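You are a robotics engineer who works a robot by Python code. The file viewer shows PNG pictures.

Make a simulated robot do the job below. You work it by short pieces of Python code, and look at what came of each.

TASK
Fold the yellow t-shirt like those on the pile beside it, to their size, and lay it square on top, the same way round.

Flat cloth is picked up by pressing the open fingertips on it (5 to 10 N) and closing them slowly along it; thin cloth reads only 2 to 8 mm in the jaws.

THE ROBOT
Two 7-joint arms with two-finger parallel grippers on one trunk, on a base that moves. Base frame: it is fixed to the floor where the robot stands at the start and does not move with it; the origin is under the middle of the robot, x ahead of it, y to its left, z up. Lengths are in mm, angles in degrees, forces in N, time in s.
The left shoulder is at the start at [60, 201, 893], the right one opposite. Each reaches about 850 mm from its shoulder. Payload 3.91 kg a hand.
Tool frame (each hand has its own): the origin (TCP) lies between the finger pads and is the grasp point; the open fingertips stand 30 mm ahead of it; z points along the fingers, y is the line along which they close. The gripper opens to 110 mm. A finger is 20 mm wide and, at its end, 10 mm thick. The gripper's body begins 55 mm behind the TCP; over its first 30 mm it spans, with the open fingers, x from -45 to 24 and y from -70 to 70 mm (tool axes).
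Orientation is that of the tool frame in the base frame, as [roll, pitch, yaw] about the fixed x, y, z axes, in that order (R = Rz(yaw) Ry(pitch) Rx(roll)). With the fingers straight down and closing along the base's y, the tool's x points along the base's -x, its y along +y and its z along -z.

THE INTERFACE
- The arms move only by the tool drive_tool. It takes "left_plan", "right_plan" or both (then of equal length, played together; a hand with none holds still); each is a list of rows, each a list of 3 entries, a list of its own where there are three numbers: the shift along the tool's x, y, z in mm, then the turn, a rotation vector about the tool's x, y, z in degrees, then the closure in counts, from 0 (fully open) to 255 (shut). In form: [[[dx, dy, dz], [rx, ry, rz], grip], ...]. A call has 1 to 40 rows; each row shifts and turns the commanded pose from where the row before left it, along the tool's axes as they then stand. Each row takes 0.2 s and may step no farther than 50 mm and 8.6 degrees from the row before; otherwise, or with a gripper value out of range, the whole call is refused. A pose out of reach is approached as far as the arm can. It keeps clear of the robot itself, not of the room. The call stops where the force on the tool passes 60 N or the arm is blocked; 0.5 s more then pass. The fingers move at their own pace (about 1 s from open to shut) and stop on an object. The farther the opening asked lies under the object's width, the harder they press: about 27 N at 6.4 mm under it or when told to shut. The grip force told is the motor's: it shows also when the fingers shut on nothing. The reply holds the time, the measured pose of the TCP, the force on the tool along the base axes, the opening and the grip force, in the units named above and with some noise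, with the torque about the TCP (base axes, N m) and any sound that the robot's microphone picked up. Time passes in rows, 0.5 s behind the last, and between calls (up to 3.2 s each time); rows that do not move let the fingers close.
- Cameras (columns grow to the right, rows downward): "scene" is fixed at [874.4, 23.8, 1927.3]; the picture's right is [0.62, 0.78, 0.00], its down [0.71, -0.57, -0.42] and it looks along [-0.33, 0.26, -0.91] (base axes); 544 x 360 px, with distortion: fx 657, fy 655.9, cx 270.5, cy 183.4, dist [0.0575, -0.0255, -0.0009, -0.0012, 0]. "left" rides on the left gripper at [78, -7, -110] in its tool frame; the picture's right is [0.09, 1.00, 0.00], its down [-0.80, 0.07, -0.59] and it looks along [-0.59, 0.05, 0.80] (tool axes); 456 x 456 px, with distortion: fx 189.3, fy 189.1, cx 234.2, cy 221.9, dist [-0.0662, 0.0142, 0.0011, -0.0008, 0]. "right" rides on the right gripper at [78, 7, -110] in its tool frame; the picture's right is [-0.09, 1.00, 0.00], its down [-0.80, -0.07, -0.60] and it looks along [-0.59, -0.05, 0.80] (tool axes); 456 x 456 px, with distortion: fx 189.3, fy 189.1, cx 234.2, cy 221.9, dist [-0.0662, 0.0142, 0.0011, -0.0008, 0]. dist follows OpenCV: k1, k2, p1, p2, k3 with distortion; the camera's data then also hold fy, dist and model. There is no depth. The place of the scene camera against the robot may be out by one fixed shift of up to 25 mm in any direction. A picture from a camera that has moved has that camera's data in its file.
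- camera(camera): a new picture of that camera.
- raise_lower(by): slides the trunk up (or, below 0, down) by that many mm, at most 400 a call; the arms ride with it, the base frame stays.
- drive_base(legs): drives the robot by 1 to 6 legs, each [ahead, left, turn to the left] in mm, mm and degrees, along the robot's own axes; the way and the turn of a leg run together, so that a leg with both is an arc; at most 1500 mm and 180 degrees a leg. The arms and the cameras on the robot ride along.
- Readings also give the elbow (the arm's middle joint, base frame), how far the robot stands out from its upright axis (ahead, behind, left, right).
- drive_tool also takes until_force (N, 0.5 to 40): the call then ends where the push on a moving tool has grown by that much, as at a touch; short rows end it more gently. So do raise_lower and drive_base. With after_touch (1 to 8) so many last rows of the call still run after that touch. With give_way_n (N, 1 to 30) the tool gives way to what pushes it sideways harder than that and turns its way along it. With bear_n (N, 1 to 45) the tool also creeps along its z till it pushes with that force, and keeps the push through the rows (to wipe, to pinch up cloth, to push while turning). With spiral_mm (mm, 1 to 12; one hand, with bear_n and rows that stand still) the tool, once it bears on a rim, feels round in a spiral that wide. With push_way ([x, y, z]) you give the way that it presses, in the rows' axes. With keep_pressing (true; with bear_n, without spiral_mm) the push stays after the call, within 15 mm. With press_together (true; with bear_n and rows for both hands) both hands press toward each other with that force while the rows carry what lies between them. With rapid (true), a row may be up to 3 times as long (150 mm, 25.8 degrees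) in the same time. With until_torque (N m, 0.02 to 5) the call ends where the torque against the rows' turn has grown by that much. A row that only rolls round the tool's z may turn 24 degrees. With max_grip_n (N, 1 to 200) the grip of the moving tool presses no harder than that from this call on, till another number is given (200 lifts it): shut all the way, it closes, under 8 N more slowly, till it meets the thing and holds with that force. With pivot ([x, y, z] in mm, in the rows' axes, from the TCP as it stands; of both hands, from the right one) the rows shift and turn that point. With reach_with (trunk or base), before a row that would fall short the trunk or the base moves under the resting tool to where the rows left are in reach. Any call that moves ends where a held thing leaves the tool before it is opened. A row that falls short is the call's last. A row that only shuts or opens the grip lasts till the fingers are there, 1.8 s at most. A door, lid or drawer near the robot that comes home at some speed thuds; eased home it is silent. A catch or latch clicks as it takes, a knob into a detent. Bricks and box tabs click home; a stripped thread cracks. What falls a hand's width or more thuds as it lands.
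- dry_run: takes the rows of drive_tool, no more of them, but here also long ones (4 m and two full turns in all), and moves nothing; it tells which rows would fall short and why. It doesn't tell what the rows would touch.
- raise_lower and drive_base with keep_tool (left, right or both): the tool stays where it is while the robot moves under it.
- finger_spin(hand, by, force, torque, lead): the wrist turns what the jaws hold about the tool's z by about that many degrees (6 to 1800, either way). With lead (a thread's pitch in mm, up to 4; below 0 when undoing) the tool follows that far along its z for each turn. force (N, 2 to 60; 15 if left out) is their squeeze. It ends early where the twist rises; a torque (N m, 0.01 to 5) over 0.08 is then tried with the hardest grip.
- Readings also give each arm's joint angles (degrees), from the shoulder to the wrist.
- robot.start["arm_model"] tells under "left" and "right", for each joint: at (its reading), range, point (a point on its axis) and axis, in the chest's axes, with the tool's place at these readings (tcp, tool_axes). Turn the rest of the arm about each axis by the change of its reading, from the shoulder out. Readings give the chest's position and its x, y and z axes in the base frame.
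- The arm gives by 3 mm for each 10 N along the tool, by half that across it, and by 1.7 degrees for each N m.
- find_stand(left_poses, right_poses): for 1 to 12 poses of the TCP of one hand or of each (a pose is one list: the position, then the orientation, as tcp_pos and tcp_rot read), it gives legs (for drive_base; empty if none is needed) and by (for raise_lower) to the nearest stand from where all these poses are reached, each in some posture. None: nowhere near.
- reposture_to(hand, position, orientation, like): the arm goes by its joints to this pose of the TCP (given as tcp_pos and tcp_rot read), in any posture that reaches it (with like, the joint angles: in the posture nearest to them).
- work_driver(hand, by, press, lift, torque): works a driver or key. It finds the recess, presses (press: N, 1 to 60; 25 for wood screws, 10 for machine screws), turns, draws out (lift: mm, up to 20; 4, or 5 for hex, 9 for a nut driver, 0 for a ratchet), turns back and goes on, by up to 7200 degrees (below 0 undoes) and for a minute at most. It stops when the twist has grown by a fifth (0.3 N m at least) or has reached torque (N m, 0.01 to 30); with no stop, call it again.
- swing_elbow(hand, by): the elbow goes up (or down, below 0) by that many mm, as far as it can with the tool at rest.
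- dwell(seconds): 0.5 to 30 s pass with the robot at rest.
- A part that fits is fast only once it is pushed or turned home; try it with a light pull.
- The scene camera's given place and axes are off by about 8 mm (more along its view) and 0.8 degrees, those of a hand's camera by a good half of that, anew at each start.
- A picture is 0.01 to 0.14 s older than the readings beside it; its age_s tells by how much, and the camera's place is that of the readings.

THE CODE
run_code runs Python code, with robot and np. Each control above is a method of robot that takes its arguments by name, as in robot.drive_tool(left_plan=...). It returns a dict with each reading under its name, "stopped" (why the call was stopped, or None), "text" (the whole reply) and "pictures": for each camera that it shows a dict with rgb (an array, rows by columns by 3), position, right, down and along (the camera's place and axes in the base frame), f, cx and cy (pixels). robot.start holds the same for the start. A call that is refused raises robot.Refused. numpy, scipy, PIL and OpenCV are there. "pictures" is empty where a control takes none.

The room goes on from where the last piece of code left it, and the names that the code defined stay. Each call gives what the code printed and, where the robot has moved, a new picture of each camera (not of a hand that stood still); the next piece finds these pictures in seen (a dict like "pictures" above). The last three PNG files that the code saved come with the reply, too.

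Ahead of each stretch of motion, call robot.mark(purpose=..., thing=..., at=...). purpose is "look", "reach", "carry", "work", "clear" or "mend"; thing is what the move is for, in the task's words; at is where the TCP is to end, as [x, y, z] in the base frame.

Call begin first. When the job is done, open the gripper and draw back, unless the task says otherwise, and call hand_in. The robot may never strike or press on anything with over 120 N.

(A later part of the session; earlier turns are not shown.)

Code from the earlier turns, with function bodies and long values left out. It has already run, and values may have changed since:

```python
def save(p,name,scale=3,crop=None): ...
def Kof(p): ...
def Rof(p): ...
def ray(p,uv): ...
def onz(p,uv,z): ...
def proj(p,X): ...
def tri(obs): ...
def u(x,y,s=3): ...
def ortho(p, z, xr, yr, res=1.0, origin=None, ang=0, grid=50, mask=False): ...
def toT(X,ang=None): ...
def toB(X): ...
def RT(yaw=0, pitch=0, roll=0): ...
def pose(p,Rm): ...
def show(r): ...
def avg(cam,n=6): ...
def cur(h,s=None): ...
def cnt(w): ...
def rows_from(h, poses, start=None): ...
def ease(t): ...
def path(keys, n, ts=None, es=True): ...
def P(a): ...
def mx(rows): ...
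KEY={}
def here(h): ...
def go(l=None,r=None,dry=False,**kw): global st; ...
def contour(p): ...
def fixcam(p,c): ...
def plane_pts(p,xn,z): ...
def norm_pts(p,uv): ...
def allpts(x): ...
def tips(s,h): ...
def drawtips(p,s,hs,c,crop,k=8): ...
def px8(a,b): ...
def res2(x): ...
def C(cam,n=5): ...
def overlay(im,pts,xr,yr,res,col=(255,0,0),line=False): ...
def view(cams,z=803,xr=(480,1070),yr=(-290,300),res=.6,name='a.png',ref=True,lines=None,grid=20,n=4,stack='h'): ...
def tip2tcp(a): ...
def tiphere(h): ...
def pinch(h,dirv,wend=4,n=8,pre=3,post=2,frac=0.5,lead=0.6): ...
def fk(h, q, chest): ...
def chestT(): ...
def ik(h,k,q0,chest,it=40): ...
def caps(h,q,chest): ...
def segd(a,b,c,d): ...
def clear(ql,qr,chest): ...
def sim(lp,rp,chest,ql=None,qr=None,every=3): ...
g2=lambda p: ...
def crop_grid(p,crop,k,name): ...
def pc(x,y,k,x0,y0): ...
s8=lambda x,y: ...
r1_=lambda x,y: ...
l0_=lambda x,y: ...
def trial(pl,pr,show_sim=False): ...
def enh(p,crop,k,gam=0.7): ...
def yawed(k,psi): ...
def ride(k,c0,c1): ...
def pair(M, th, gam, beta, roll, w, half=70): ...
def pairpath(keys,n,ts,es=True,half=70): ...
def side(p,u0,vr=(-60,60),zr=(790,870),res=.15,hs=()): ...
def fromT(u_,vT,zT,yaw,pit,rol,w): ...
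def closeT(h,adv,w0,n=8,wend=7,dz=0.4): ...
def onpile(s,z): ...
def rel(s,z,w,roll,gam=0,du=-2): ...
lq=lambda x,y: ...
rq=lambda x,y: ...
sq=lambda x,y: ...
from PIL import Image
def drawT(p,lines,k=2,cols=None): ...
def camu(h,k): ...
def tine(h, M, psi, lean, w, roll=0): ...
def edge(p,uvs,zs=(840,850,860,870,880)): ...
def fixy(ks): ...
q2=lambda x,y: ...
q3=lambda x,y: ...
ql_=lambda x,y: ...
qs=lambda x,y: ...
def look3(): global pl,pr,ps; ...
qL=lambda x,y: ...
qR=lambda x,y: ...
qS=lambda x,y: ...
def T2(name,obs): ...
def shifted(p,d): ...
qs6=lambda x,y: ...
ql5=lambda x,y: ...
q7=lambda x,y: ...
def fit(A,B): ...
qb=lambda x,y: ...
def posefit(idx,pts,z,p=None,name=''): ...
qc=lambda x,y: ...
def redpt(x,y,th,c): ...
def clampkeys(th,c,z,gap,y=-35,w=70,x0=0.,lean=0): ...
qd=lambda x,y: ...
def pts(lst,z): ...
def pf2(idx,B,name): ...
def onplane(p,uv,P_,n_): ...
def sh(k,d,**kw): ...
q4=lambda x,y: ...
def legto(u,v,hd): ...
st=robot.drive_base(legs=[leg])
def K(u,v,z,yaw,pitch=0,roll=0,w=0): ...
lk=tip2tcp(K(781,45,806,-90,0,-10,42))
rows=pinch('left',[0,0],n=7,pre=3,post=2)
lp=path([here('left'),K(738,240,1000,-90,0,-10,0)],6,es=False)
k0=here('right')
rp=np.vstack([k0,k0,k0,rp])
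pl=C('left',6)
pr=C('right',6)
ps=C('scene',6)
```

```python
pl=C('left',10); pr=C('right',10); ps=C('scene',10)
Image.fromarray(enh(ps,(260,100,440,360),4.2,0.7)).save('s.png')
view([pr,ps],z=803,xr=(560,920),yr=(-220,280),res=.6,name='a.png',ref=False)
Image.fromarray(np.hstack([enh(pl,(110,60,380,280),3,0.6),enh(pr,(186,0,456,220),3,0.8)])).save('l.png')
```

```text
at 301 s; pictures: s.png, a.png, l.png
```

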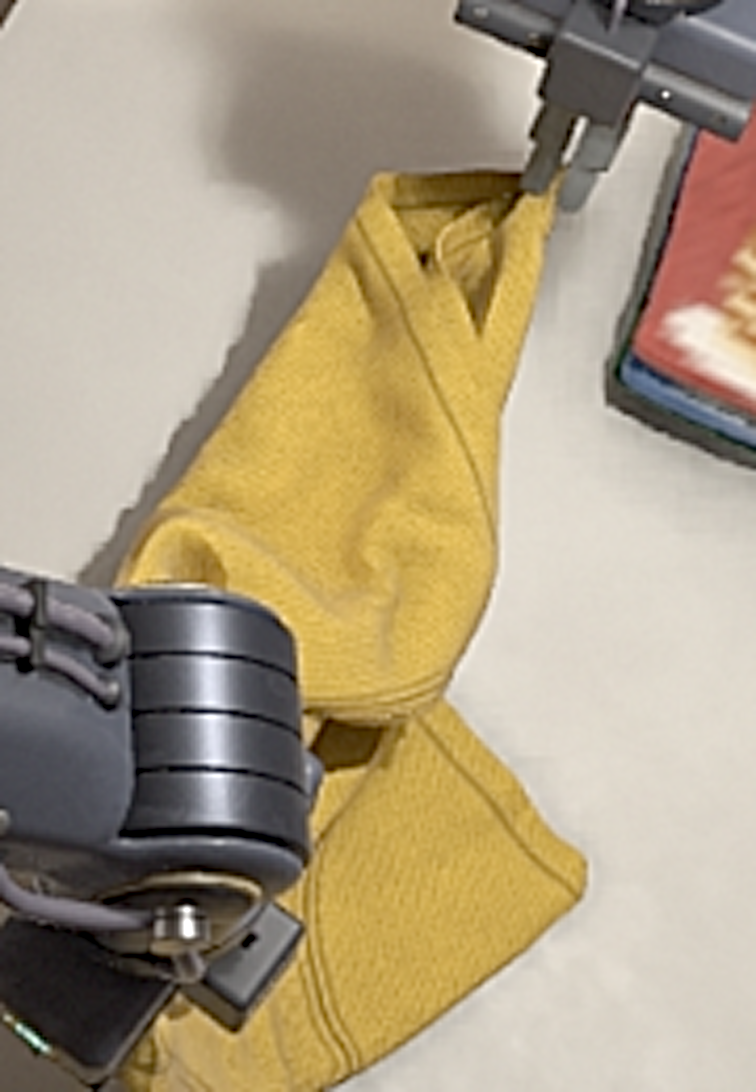

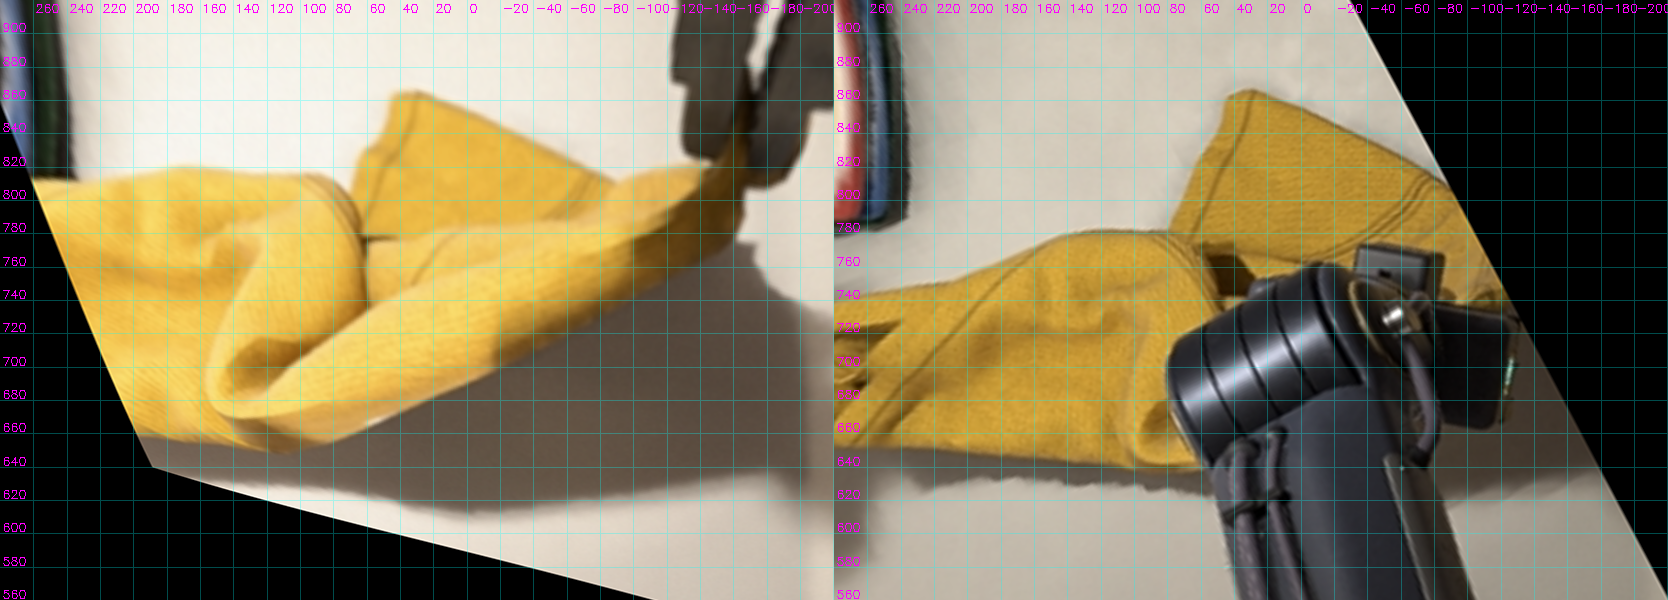

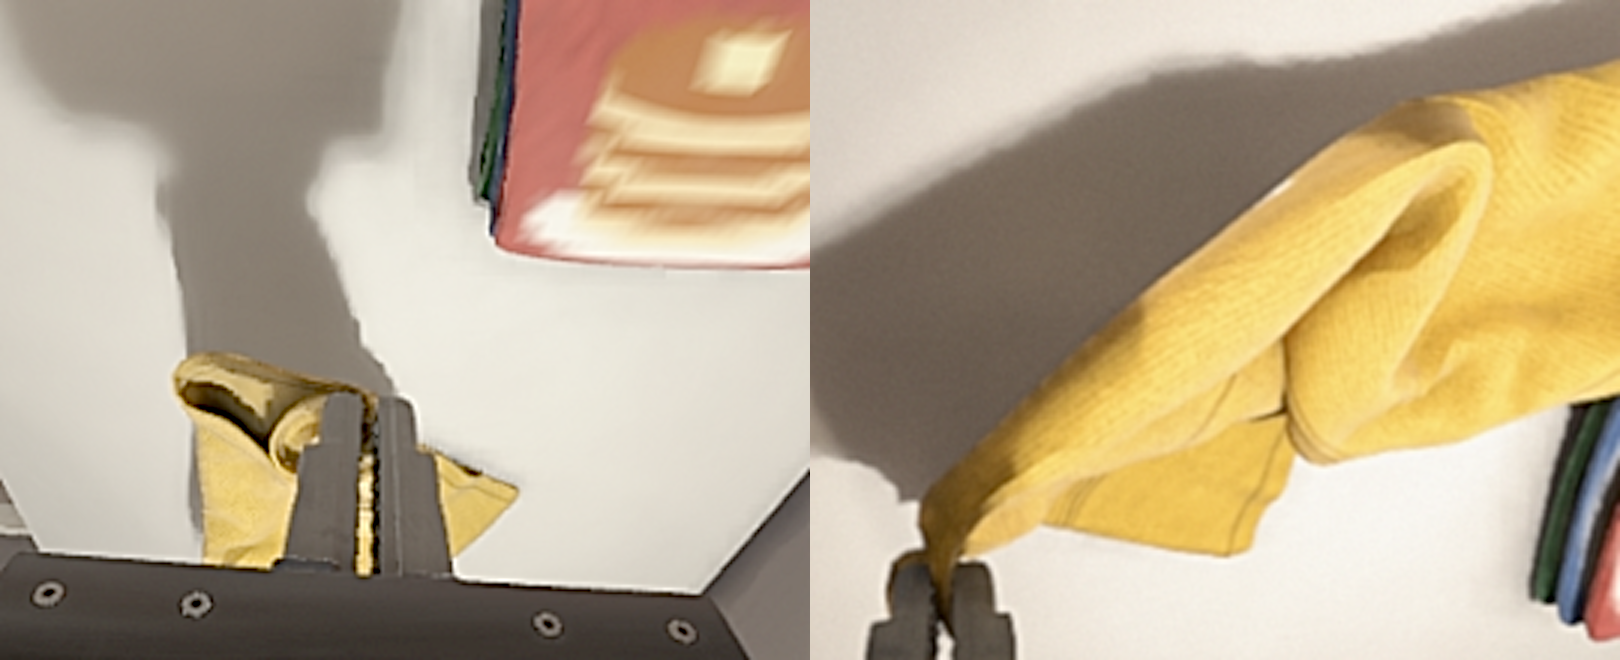

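```python
robot.mark(purpose='mend',thing='yellow t-shirt, spread it and let the flipped hem fall back',at=list(toB([635,-190,845])))
kl=here('left');kr=here('right');kl[6]=kr[6]=0
lp=path([kl,K(725,175,1050,-90,0,-8,0),K(700,100,1080,-90,0,-5,0)],13)
rp=path([kr,K(680,-165,960,-22,0,0,0),K(635,-190,848,-35,0,0,0)],13)
sim(lp,rp,chestT(),every=4)
go(lp,rp)
pl=C('left',6); pr=C('right',6); ps=C('scene',6)
Image.fromarray(enh(ps,(200,100,440,360),4,0.7)).save('s.png')
```

```text
0 err 0 0 (255, 'body', 'body') [ 31  32  32 103 -34  53 -72] [-21  32  -6 104 -21  52  40]
4 err 0 0 (249, 'body', 'body') [ 25  29  34 105 -32  57 -65] [-20  33 -11 115 -23  39  48]
8 err 0 0 (222, 'body', 'wrist') [ 16  27  35 106 -32  60 -55] [-19  41 -18 124 -25  20  58]
12 err 0 0 (208, 'body', 'wrist') [ 10  27  36 107 -33  62 -47] [-18  52 -22 125 -24   7  63]
max step {'left_plan': (np.float64(16.0), np.float64(0.5)), 'right_plan': (np.float64(21.8), np.float64(2.5))}
left T [ 699.6   99.4 1080.2] rot [180.0, 4.9, 113.4] F [-0.6, 0.4, 0.0] w 3.4 g 26.4 q [8.9, 26.2, 35.3, 107.0, -32.8, 62.1, -47.1]
right T [ 634.2 -190.5  848.5] rot [-179.6, 0.0, 168.6] F [0.0, 0.0, 0.3] w 4.2 g 4.2 q [-18.4, 51.5, -22.5, 125.5, -22.9, 7.4, 61.4]
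stopped None t 304.4 base [270.7, 103.4, 23.5] chest [270.0, 104.1, 1137.1] trunk [-581.0, 9.0]
["left joints allow a turn about the tool's z of: [150.0, -300.0]", "right joints allow a turn about the tool's z of: [200.0, -280.0]"]
at 304 s; pictures: scene, right, left, s.png
```

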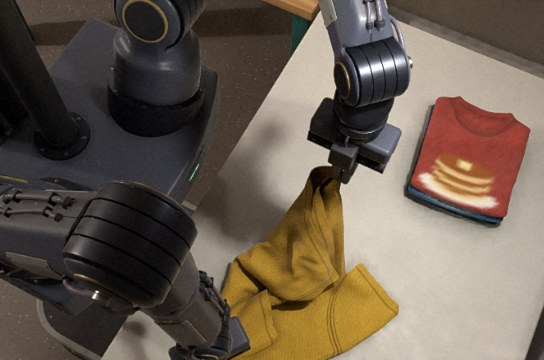

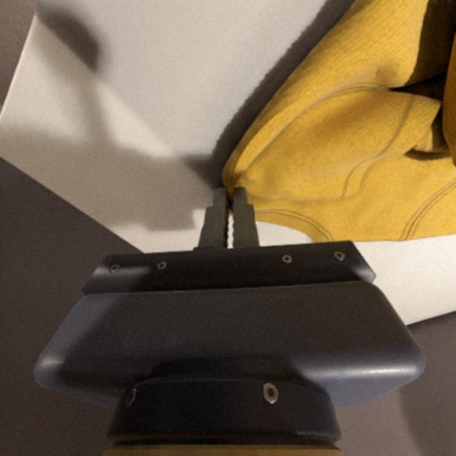

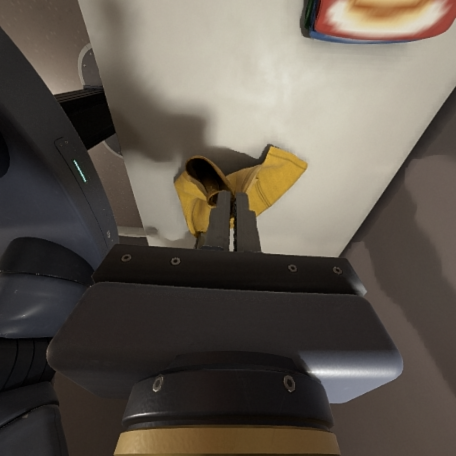

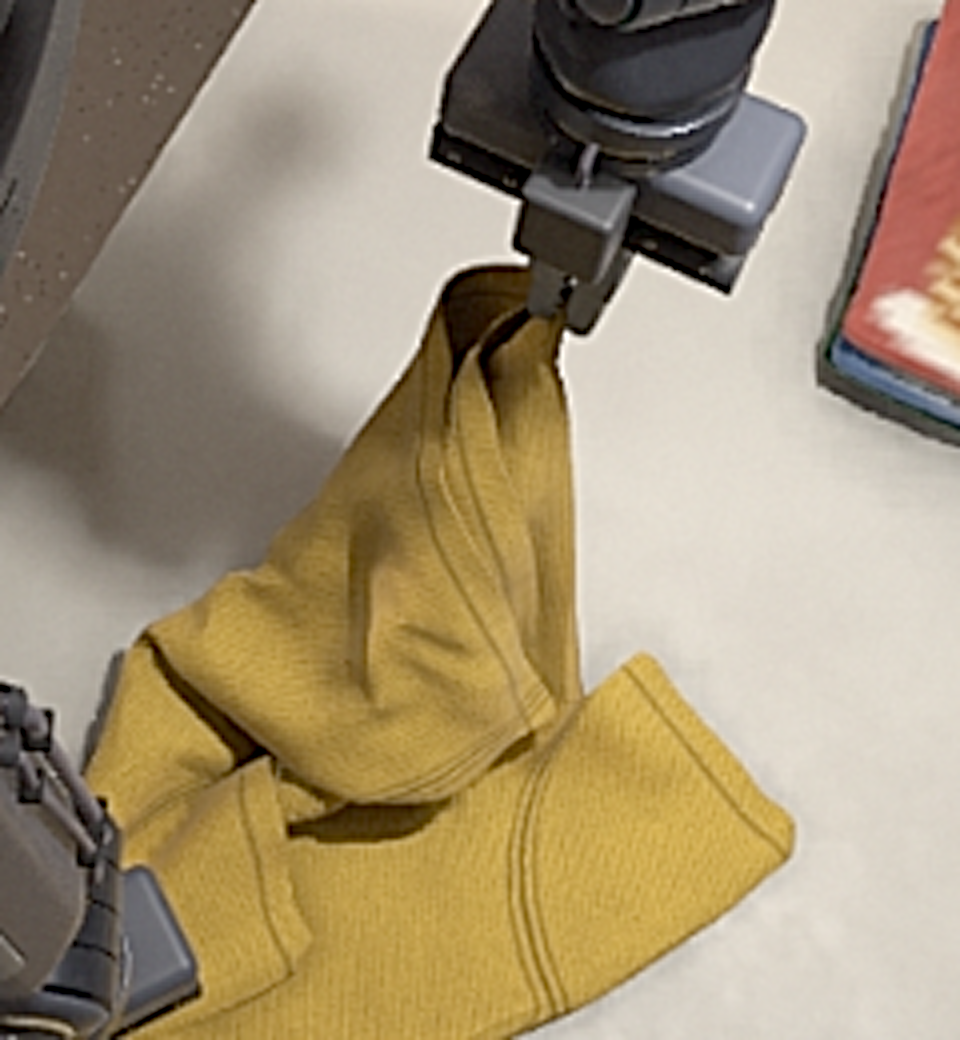

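```python
view([ps,pl],z=803,xr=(560,920),yr=(-160,160),res=.45,name='a.png',ref=False)
c=chestT();print(c)
def chk(l,r,ql=None,qr=None,c=None):
    c=chestT() if c is None else c
    ql=st['left_joint angles'] if ql is None else ql;qr=st['right_joint angles'] if qr is None else qr
    return sim(l,r,c,ql,qr,every=4)
kl=here('left');kr=here('right')
rp=path([kr,K(700,-130,900,-45,0,0,40),K(845,35,870,-55,0,0,40),K(845,35,835,-55,0,0,40)],12)
q=chk([kl]*12,rp)
L=[tip2tcp(K(700,100,1050,-90,0,-5)),tip2tcp(K(750,125,1110,-90,25,0)),tip2tcp(K(740,120,1190,-90,55,0))]
R=[tip2tcp(K(845,35,803,-55,0,0)),tip2tcp(K(810,-110,1050,-75,25,0)),tip2tcp(K(740,-200,1280,-90,55,0))]
q=chk(path(L,17),path(R,17),*q)
```

```text
[ 289.15680978  -11.18701739 1137.1           0.2       ]
0 err 0 0 (194, 'body', 'wrist') [  9  27  35 107 -33  62 -47] [-19  50 -21 124 -21  11  63]
4 err 0 0 (104, 'body', 'wrist') [  9  27  35 107 -33  62 -47] [-27  52 -17 105 -11  30  73]
8 err 0 0 (28, 'body', 'fore') [  9  27  35 107 -33  62 -47] [-31  74 -15  65  -5  51  84]
11 err 0 0 (34, 'body', 'fore') [  9  27  35 107 -33  62 -47] [-29  81 -15  60  -5  49  84]
0 err 0 0 (42, 'body', 'fore') [  9  26  35 107 -34  62 -48] [-29  78 -15  63  -5  47  85]
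4 err 0 0 (61, 'body', 'wrist') [  8  21  34 108 -41  57 -44] [-35  58 -22  86  -6  37  91]
8 err 0 0 (106, 'body', 'cam') [  6  12  33 115 -52  47 -36] [-50  33 -38 105 -13  30 101]
12 err 0 0 (150, 'body', 'cam') [  3   3  33 123 -68  38 -20] [-91   5 -71 115 -45  36 130]
16 err 0 0 (178, 'wrist', 'cam') [  2  -2  34 129 -81  36  -5] [-93 -23 -47 117 -75  63 151]
at 304 s; pictures: a.png
```

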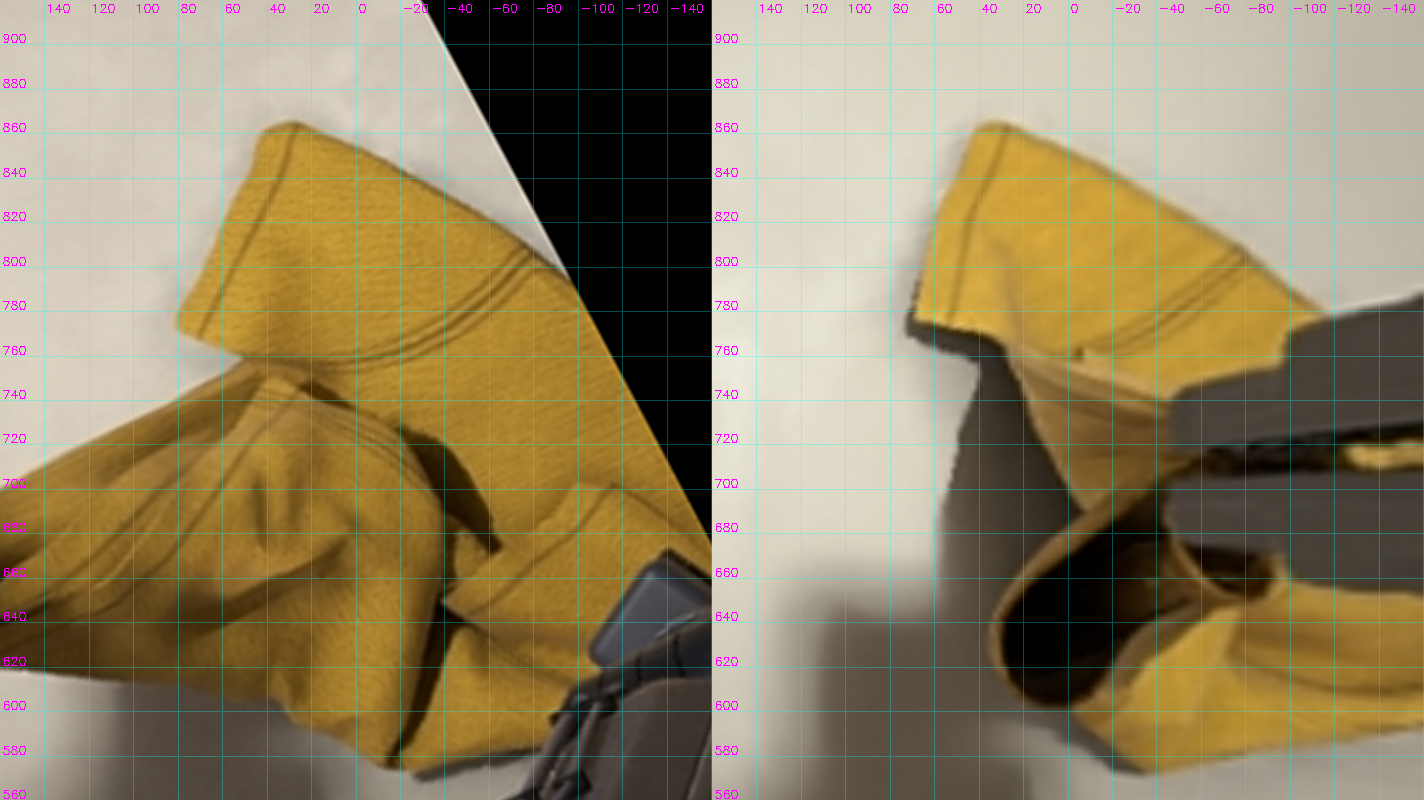

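```python
robot.mark(purpose='mend',thing='yellow t-shirt, far cuff',at=list(toB([846,27,834])))
kr=here('right');kr[6]=0
k1=kr.copy();k1[6]=36
rp=np.vstack([k1,k1,k1,path([k1,K(650,-190,890,-37,0,0,42),K(770,-115,910,-47,0,0,42),K(842,15,875,-54,0,0,42),K(846,27,838,-54,0,0,42)],16)])
chk([here('left')]*len(rp),rp)
go(None,rp,max_grip_n=200)
pl=C('left',6); pr=C('right',6); ps=C('scene',6)
Image.fromarray(enh(pr,(100,40,380,280),4,0.7)).save('r.png')
```

```text
0 err 0 0 (208, 'body', 'wrist') [  9  27  35 107 -33  62 -47] [-18  52 -22 125 -23   7  61]
4 err 0 0 (196, 'body', 'wrist') [  9  27  35 107 -33  62 -47] [-19  45 -21 125 -22  14  61]
8 err 0 0 (155, 'body', 'wrist') [  9  27  35 107 -33  62 -47] [-20  47 -17 109 -16  29  65]
12 err 0 0 (73, 'body', 'wrist') [  9  27  35 107 -33  62 -47] [-26  61 -15  84  -9  43  76]
16 err 0 0 (39, 'body', 'fore') [  9  27  35 107 -33  62 -47] [-29  75 -14  64  -6  50  83]
18 err 0 0 (40, 'body', 'fore') [  9  27  35 107 -33  62 -47] [-28  79 -14  61  -6  49  83]
max step {'right_plan': (np.float64(35.3), np.float64(2.2))}
left T [ 699.6  100.  1080.1] rot [180.0, 5.0, 113.4] F [-0.8, 0.5, 0.0] w 3.4 g 27.8 q [8.9, 26.2, 35.3, 107.1, -32.8, 62.0, -47.1]
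right T [846.9  26.8 838.4] rot [179.8, -0.1, 149.3] F [-0.1, 0.1, 0.2] w 41.2 g 0.1 q [-28.0, 79.0, -13.5, 61.5, -6.5, 48.1, 83.1]
stopped None t 309.2 base [270.6, 103.4, 23.5] chest [270.1, 104.9, 1137.7] trunk [-581.0, 9.0]
["right joints allow a turn about the tool's z of: [110.0, -280.0]"]
at 309 s; pictures: scene, right, r.png
```

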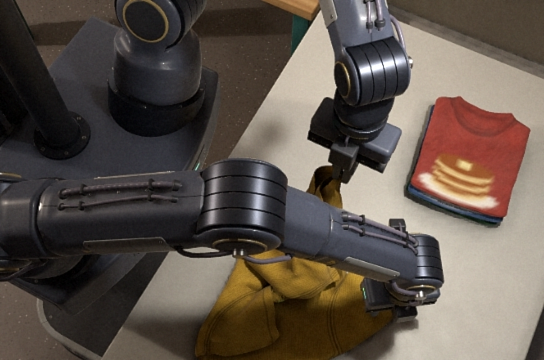

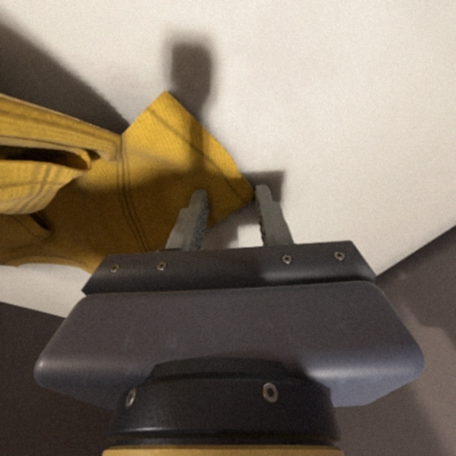

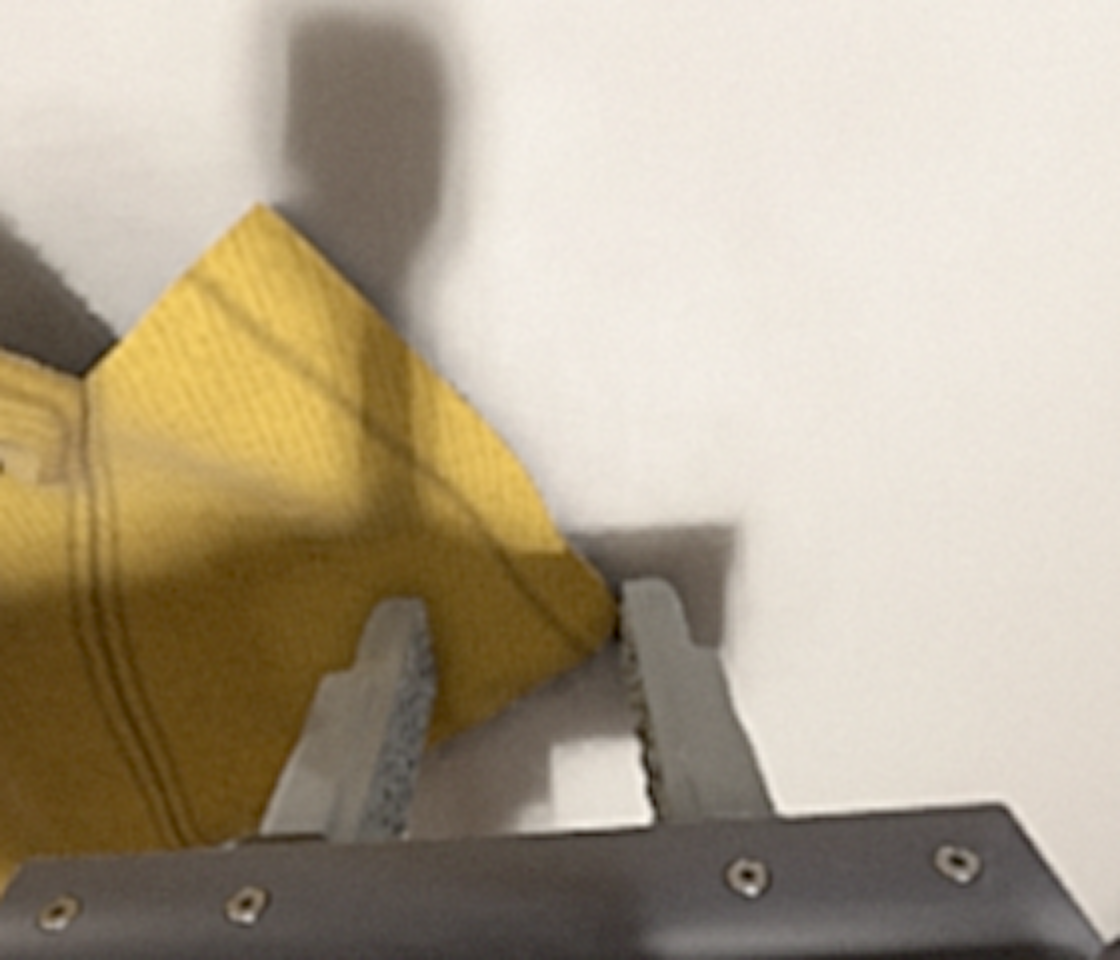

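```python
k=K(840,23,834,-54,0,0,42)
go(None,np.array([k]))
rows=pinch('right',[-.81,-.59],n=7,pre=2,post=3,frac=0.25)
go(None,rows,bear_n=6)
pr=C('right',6)
Image.fromarray(enh(pr,(100,40,380,280),4,0.7)).save('r.png')
```

```text
max step {'right_plan': (np.float64(9.0), np.float64(0.2))}
left T [ 699.6   99.9 1080.1] rot [180.0, 5.0, 113.4] F [-0.7, 0.5, 0.0] w 3.4 g 26.4 q [8.9, 26.2, 35.3, 107.1, -32.8, 62.0, -47.1]
right T [840.5  23.4 834.9] rot [-179.7, -0.1, 149.3] F [0.3, 0.3, 0.4] w 41.2 g 0.2 q [-28.1, 78.7, -13.7, 63.1, -6.5, 47.3, 83.2]
stopped None t 309.9 base [270.7, 103.4, 23.5] chest [270.1, 104.9, 1137.7] trunk [-581.0, 9.0]
["right joints allow a turn about the tool's z of: [110.0, -280.0]"]
max step {'right_plan': (np.float64(2.4), np.float64(0.3))}
left T [ 699.7  100.2 1080.2] rot [180.0, 5.0, 113.4] F [-0.7, 0.6, 0.2] w 3.4 g 26.5 q [8.9, 26.2, 35.3, 107.0, -32.8, 62.1, -47.1]
right T [833.1  17.7 832.1] rot [179.6, -0.1, 149.2] F [0.2, 0.4, 6.4] w 3.4 g 26.8 q [-28.1, 77.5, -13.9, 66.6, -6.5, 44.2, 83.2]
stopped None t 312.6 base [270.6, 103.4, 23.5] chest [269.8, 104.7, 1137.7] trunk [-581.0, 9.0]
["right joints allow a turn about the tool's z of: [110.0, -280.0]"]
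at 313 s; pictures: scene, right, r.png
```

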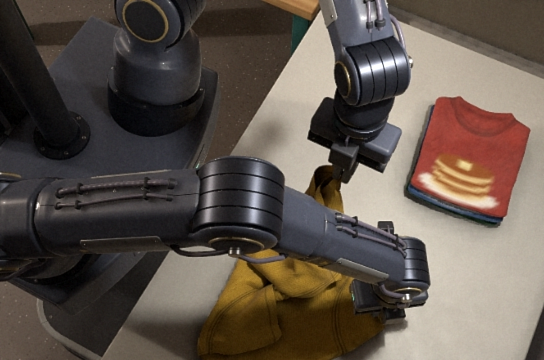

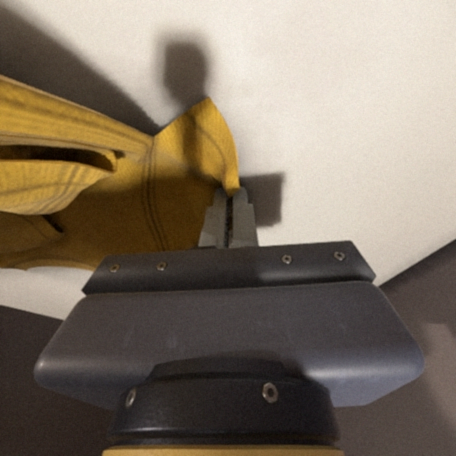

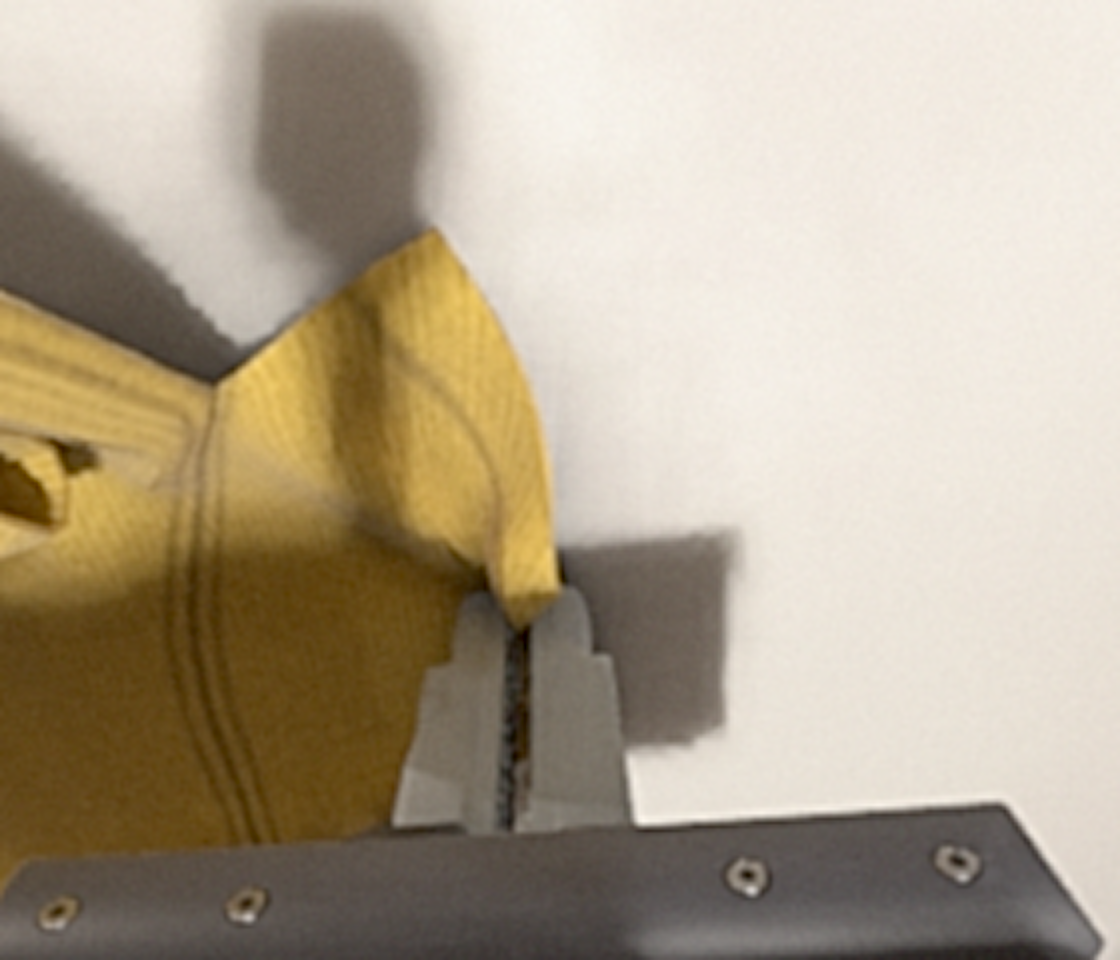

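```python
KEY['right'][6]=0
print(robot.start['arm_model']['right'].keys() if isinstance(robot.start['arm_model']['right'],dict) else '')
print([j['range'] for j in robot.start['arm_model']['right']['joints']] if 'joints' in robot.start['arm_model']['right'] else robot.start['arm_model']['right'])
def hangpath(u,pit,zt=1262,n=24):
    L=[tiphere('left'),K(715,120,1075,-90,pit*.25,-3),K(.5*(u+740),138,1120,-90,pit*.65,0),K(u,140,zt-86,-90,pit,0)]
    R=[tiphere('right'),K(825,-65,930,-64,pit*.25,0),K(.5*(u+830),-165,1120,-80,pit*.65,0),K(u,-185,zt,-90,pit,0)]
    for k in L+R:k[6]=0
    ts=[0,1,2.2,3.4]
    return tip2tcp(path(L,n,ts)),tip2tcp(path(R,n,ts))
for u,pit in ((650,30),(650,45),(620,30),(680,45)):
    print('---',u,pit);lp,rp=hangpath(u,pit);sim(lp,rp,chestT(),every=12);go(lp,rp,dry=True)
```

```text
dict_keys(['at', 'range', 'point', 'axis', 'slides', 'tcp', 'tool_axes'])
{'at': [-42.72, 34.71, -4.68, 53.46, -13.32, 104.26, 36.64], 'range': [[-129.0, 129.0], [-84.0, 118.0], [-147.0, 147.0], [2.0, 152.0], [-164.0, 164.0], [-115.0, 115.0], [-172.0, 172.0]], 'point': [[58.8, -146.8, -151.0], [58.6, -202.1, 0.2], [100.9, -194.0, 92.0], [199.5, -175.0, 306.2], [277.1, -117.2, 331.0], [441.9, 5.5, 383.7], [442.0, 5.6, 313.7]], 'axis': [[0.0015, 0.3437, -0.9391], [-0.6789, 0.6899, 0.2514], [0.4169, 0.0803, 0.9054], [-0.6273, 0.7463, 0.2226], [0.7768, 0.5787, 0.2486], [-0.5973, 0.802, -0.0005], [0.0022, 0.001, -1.0]], 'slides': [False, False, False, False, False, False, False], 'tcp': [442.3, 5.7, 178.7], 'tool_axes': [[-1.0, -0.0007, -0.0022], [-0.0007, 1.0, 0.001], [0.0022, 0.001, -1.0]]}
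--- 650 30
0 err 0 0 (50, 'body', 'fore') [  9  27  35 107 -33  62 -48] [-28  76 -14  67  -7  45  83]
12 err 0 0 (143, 'body', 'cam') [ 10  10  36 115 -38  56 -47] [-45  24 -34 106 -15  43  98]
23 err 0 0 (163, 'wrist', 'cam') [  8 -13  37 124 -29  52 -52] [-68 -15 -24 109 -42  78 136]
max step {'left_plan': (np.float64(9.3), np.float64(2.0)), 'right_plan': (np.float64(39.1), np.float64(3.3))}
every row is in reach
--- 650 45
0 err 0 0 (50, 'body', 'fore') [  9  26  35 107 -33  62 -48] [-28  76 -14  68  -7  44  84]
12 err 0 0 (144, 'body', 'cam') [ 10   6  35 121 -44  47 -41] [-53  22 -42 113 -19  32 103]
23 err 0 0 (174, 'wrist', 'cam') [  5 -21  35 135 -42  37 -37] [-82 -25 -26 121 -60  77 151]
max step {'left_plan': (np.float64(9.2), np.float64(3.0)), 'right_plan': (np.float64(39.1), np.float64(3.9))}
every row is in reach
--- 620 30
0 err 0 0 (50, 'body', 'fore') [  9  27  35 107 -33  62 -48] [-28  76 -14  67  -7  45  83]
12 err 0 0 (143, 'body', 'cam') [ 11   9  37 116 -37  55 -47] [-46  23 -34 108 -16  43  99]
23 err 0 0 (162, 'wrist', 'cam') [  6 -19  36 127 -24  53 -54] [-69 -20 -20 112 -42  83 140]
max step {'left_plan': (np.float64(11.0), np.float64(2.0)), 'right_plan': (np.float64(40.4), np.float64(3.3))}
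every row is in reach
--- 680 45
0 err 0 0 (50, 'body', 'fore') [  9  26  35 107 -33  62 -48] [-28  76 -14  68  -7  44  84]
12 err 0 0 (144, 'body', 'cam') [  9   8  35 120 -45  47 -41] [-51  24 -41 111 -18  32 101]
23 err 0 0 (175, 'wrist', 'cam') [  7 -14  36 131 -49  36 -34] [-81 -21 -31 118 -60  70 148]
max step {'left_plan': (np.float64(8.0), np.float64(3.0)), 'right_plan': (np.float64(37.9), np.float64(3.9))}
every row is in reach
at 313 s; pictures: scene
```

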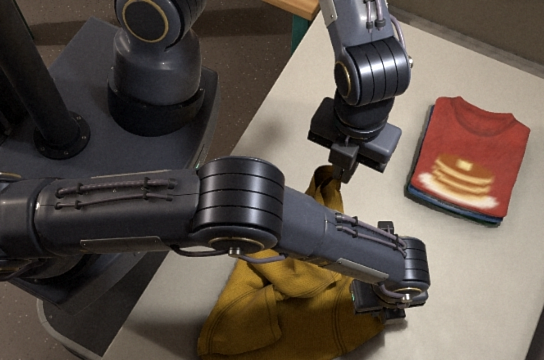

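```python
lp,rp=hangpath(630,25,n=26)
print(np.linalg.norm(lp[:,:3]-rp[:,:3],axis=1).round())
robot.mark(purpose='mend',thing='yellow t-shirt, hang it by its far side to open it',at=list(toB(rp[-1,:3])))
go(lp,rp)
pl=C('left',6); pr=C('right',6); ps=C('scene',6)
Image.fromarray(enh(pr,(60,0,420,280),3,0.7)).save('r.png')
Image.fromarray(enh(pl,(60,40,420,320),3,0.7)).save('l.png')
```

```text
[290. 285. 280. 275. 270. 266. 262. 261. 261. 263. 267. 274. 283. 292. 301. 306. 311. 315. 319. 323. 327. 330. 332. 334. 335. 336.]
max step {'left_plan': (np.float64(9.5), np.float64(1.6)), 'right_plan': (np.float64(36.9), np.float64(2.9))}
left T [ 617.2  140.  1202.6] rot [155.1, -0.1, 113.1] F [-0.5, -1.1, -0.2] w 3.4 g 27.7 q [10.1, -14.8, 38.2, 122.0, -22.9, 57.6, -56.2]
right T [ 616.6 -183.6 1288. ] rot [155.3, 0.3, 113.2] F [-0.2, 0.5, -0.4] w 3.4 g 26.7 q [-64.5, -14.5, -20.2, 107.3, -36.6, 82.8, 133.9]
stopped None t 318.9 base [270.6, 103.4, 23.5] chest [268.7, 103.1, 1136.2] trunk [-581.0, 9.0]
["left joints allow a turn about the tool's z of: [120.0, -200.0]", "right joints allow a turn about the tool's z of: [40.0, -330.0]"]
at 320 s; pictures: scene, right, left, r.png, l.png
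```

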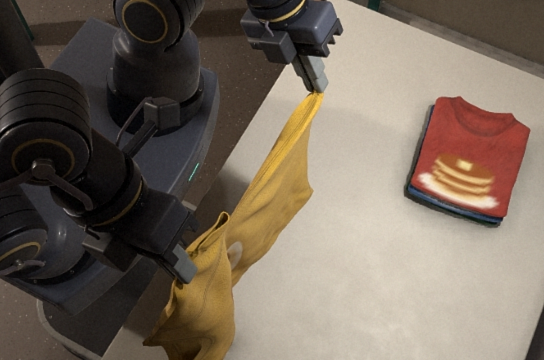

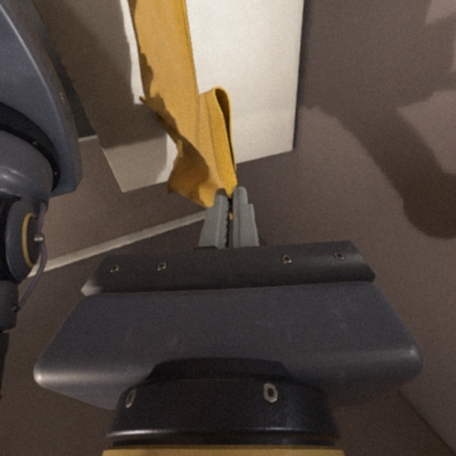

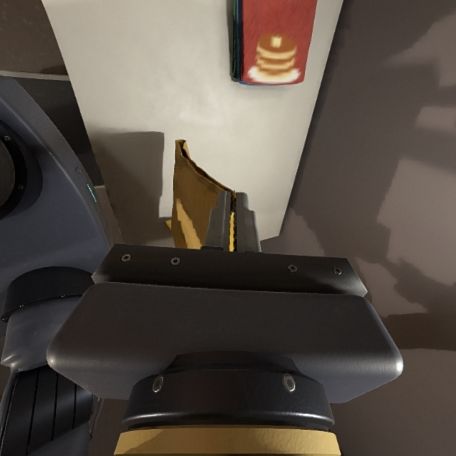

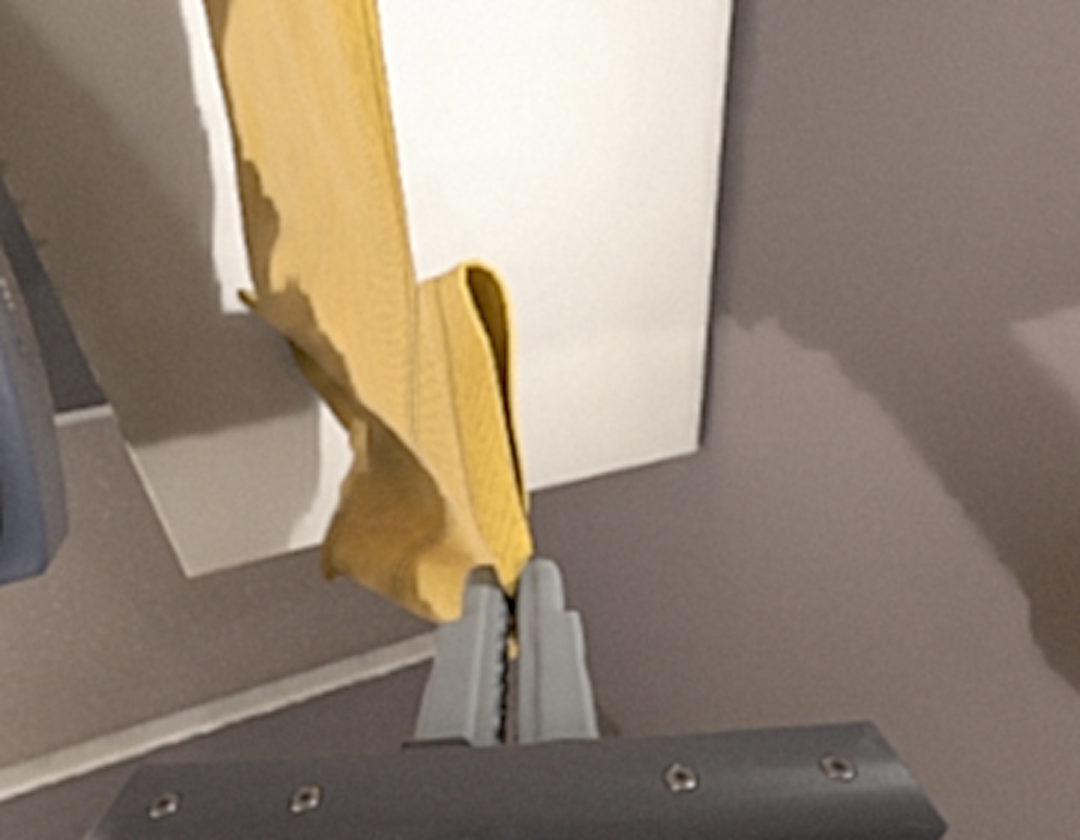

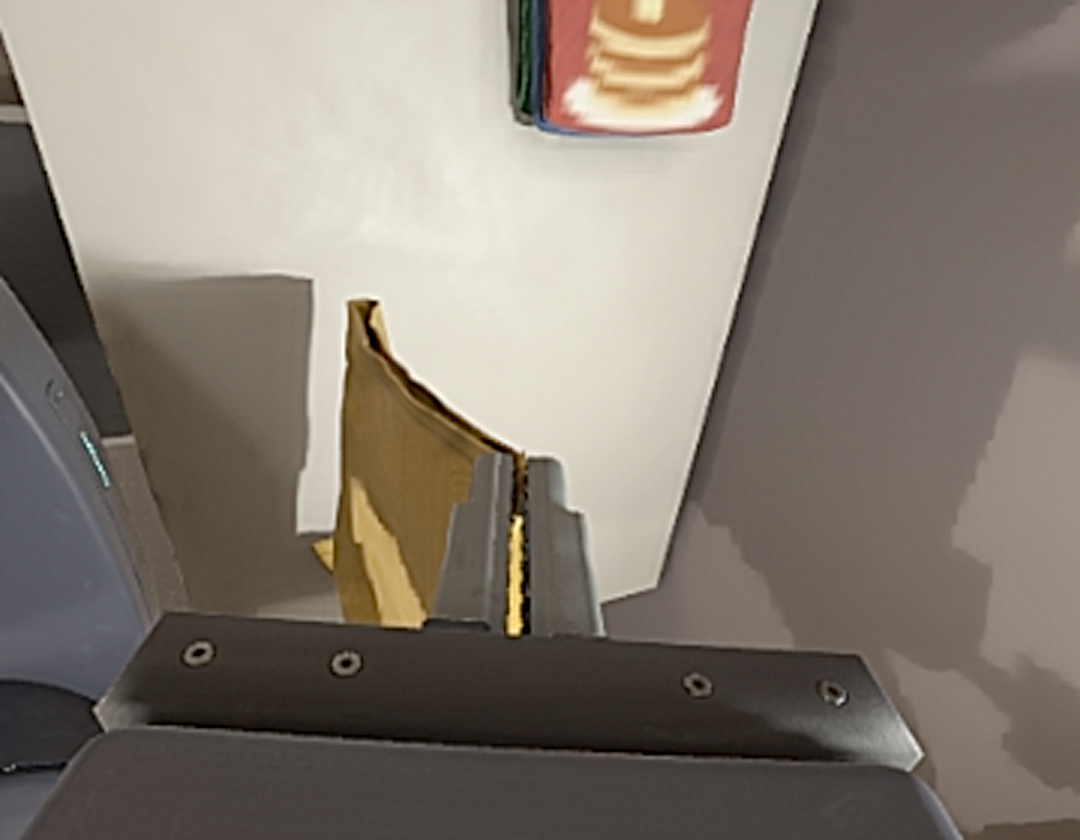

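```python
pl=C('left',10); pr=C('right',10); ps=C('scene',10)
Image.fromarray(enh(ps,(120,70,340,360),4,0.6)).save('s.png')
Image.fromarray(enh(pr,(120,70,260,230),7,0.8)).save('r.png')
rr=lambda x,y:pc(x,y,3,60,0); ll=lambda x,y:pc(x,y,3,60,40)
T2('near hem',[(pl,ll(362,300)),(ps,(312,191))])
T2('sleeve low',[(pl,ll(314,545)),(pr,rr(240,292))])
T2('tip?',[(pr,rr(325,578)),(ps,(143,343))])
print(robot.start.keys())
```

```text
near hem [647. 126. 887.] [2.5, 2.5]
sleeve low [ 593. -105.  842.] [1.2, 1.2]
tip? [ 586. -245. 1082.] [0.8, 0.8]
dict_keys(['stopped', 'text', 'time_s', 'left_tcp_pos', 'left_tcp_rot', 'left_contact_force', 'left_wrist_torque', 'left_grip_width', 'left_grasp_force', 'left_joint angles', 'left_elbow', 'right_tcp_pos', 'right_tcp_rot', 'right_contact_force', 'right_wrist_torque', 'right_grip_width', 'right_grasp_force', 'right_joint angles', 'right_elbow', 'trunk travel left (down, up)', 'robot x, y, heading', 'stands out', 'chest position', 'chest axes', 'pictures', 'arm_model'])
at 320 s; pictures: s.png, r.png
```

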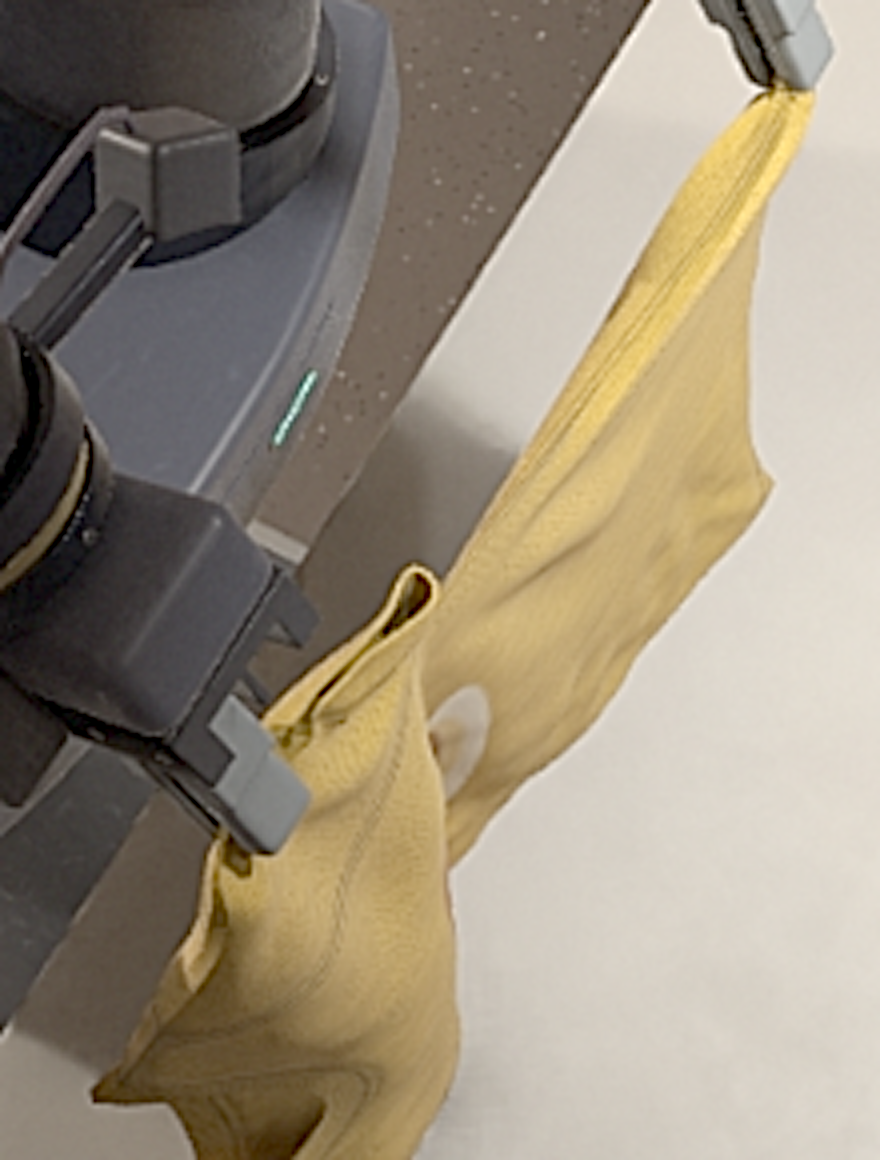

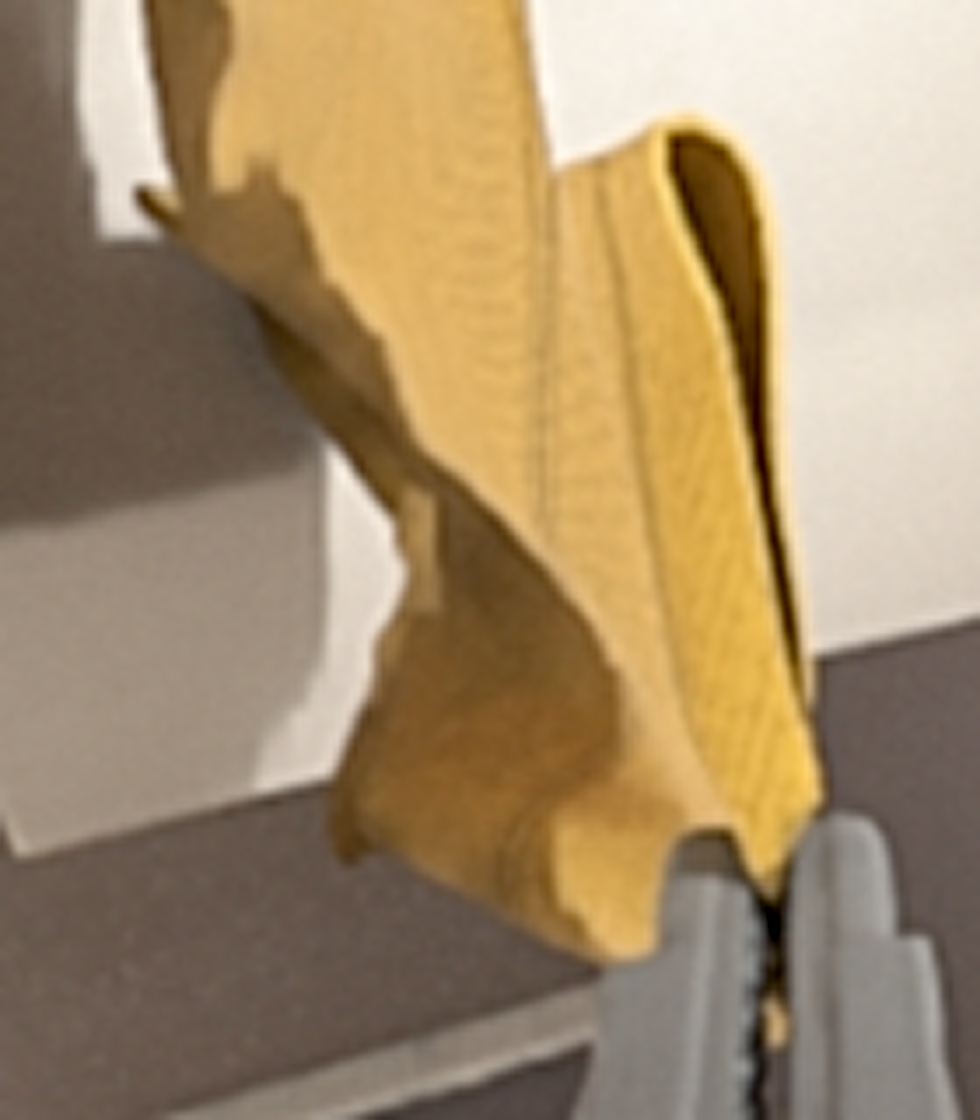

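```python
R=[tiphere('right'),K(775,-185,1158,-90,25),K(895,-185,1046,-90,25),K(972,-185,950,-90,25),K(987,-185,910,-90,25)]
L=[tiphere('left'),K(753,140,1075,-90,25),K(858,140,968,-90,25),K(922,140,879,-90,25),K(944,140,838,-90,25)]
ts=[0,1.8,3.4,4.65,5.15]
lp,rp=tip2tcp(path(L,26,ts)),tip2tcp(path(R,26,ts))
sim(lp,rp,chestT(),every=12)
d=go(lp,rp,dry=True)
if 'every row' in d['text']:
    robot.mark(purpose='mend',thing='yellow t-shirt, lay it out face down',at=list(toB(rp[-1,:3])))
    go(lp,rp)
    pl=C('left',8); pr=C('right',8); ps=C('scene',8)
    view([pr,ps],z=803,xr=(540,1020),yr=(-340,200),res=.6,name='a.png',ref=False)
```

```text
0 err 0 0 (159, 'wrist', 'cam') [ 11 -13  39 122 -24  56 -55] [-64 -14 -22 108 -37  81 133]
12 err 0 0 (176, 'wrist', 'cam') [ 11  30  31 109 -66  43 -31] [-39  26 -35  97 -12  40 103]
24 err 0 0 (181, 'wrist', 'cam') [ 10  65  20  79 -80  34 -32] [-15  61 -24  68  -2  29  94]
25 err 0 0 (180, 'wrist', 'cam') [ 10  66  20  77 -80  34 -33] [-14  63 -23  67  -2  29  94]
max step {'left_plan': (np.float64(24.5), np.float64(0.2)), 'right_plan': (np.float64(26.7), np.float64(0.4))}
every row is in reach
max step {'left_plan': (np.float64(24.5), np.float64(0.2)), 'right_plan': (np.float64(26.7), np.float64(0.4))}
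left T [932.9 139.9 866.5] rot [154.8, -0.1, 113.4] F [-0.2, -1.2, -0.6] w 3.4 g 26.5 q [8.9, 65.3, 18.4, 78.1, -79.4, 32.9, -31.3]
right T [ 976.2 -183.7  937.8] rot [155.0, 0.0, 113.3] F [-0.2, 0.1, 0.2] w 3.4 g 27.3 q [-14.6, 62.0, -23.3, 67.7, -1.9, 28.3, 94.7]
stopped None t 326.1 base [270.7, 103.4, 23.5] chest [271.1, 104.6, 1136.5] trunk [-581.0, 9.0]
["left joints allow a turn about the tool's z of: [140.0, -300.0]", "right joints allow a turn about the tool's z of: [110.0, -300.0]"]
at 326 s; pictures: scene, right, left, a.png
```

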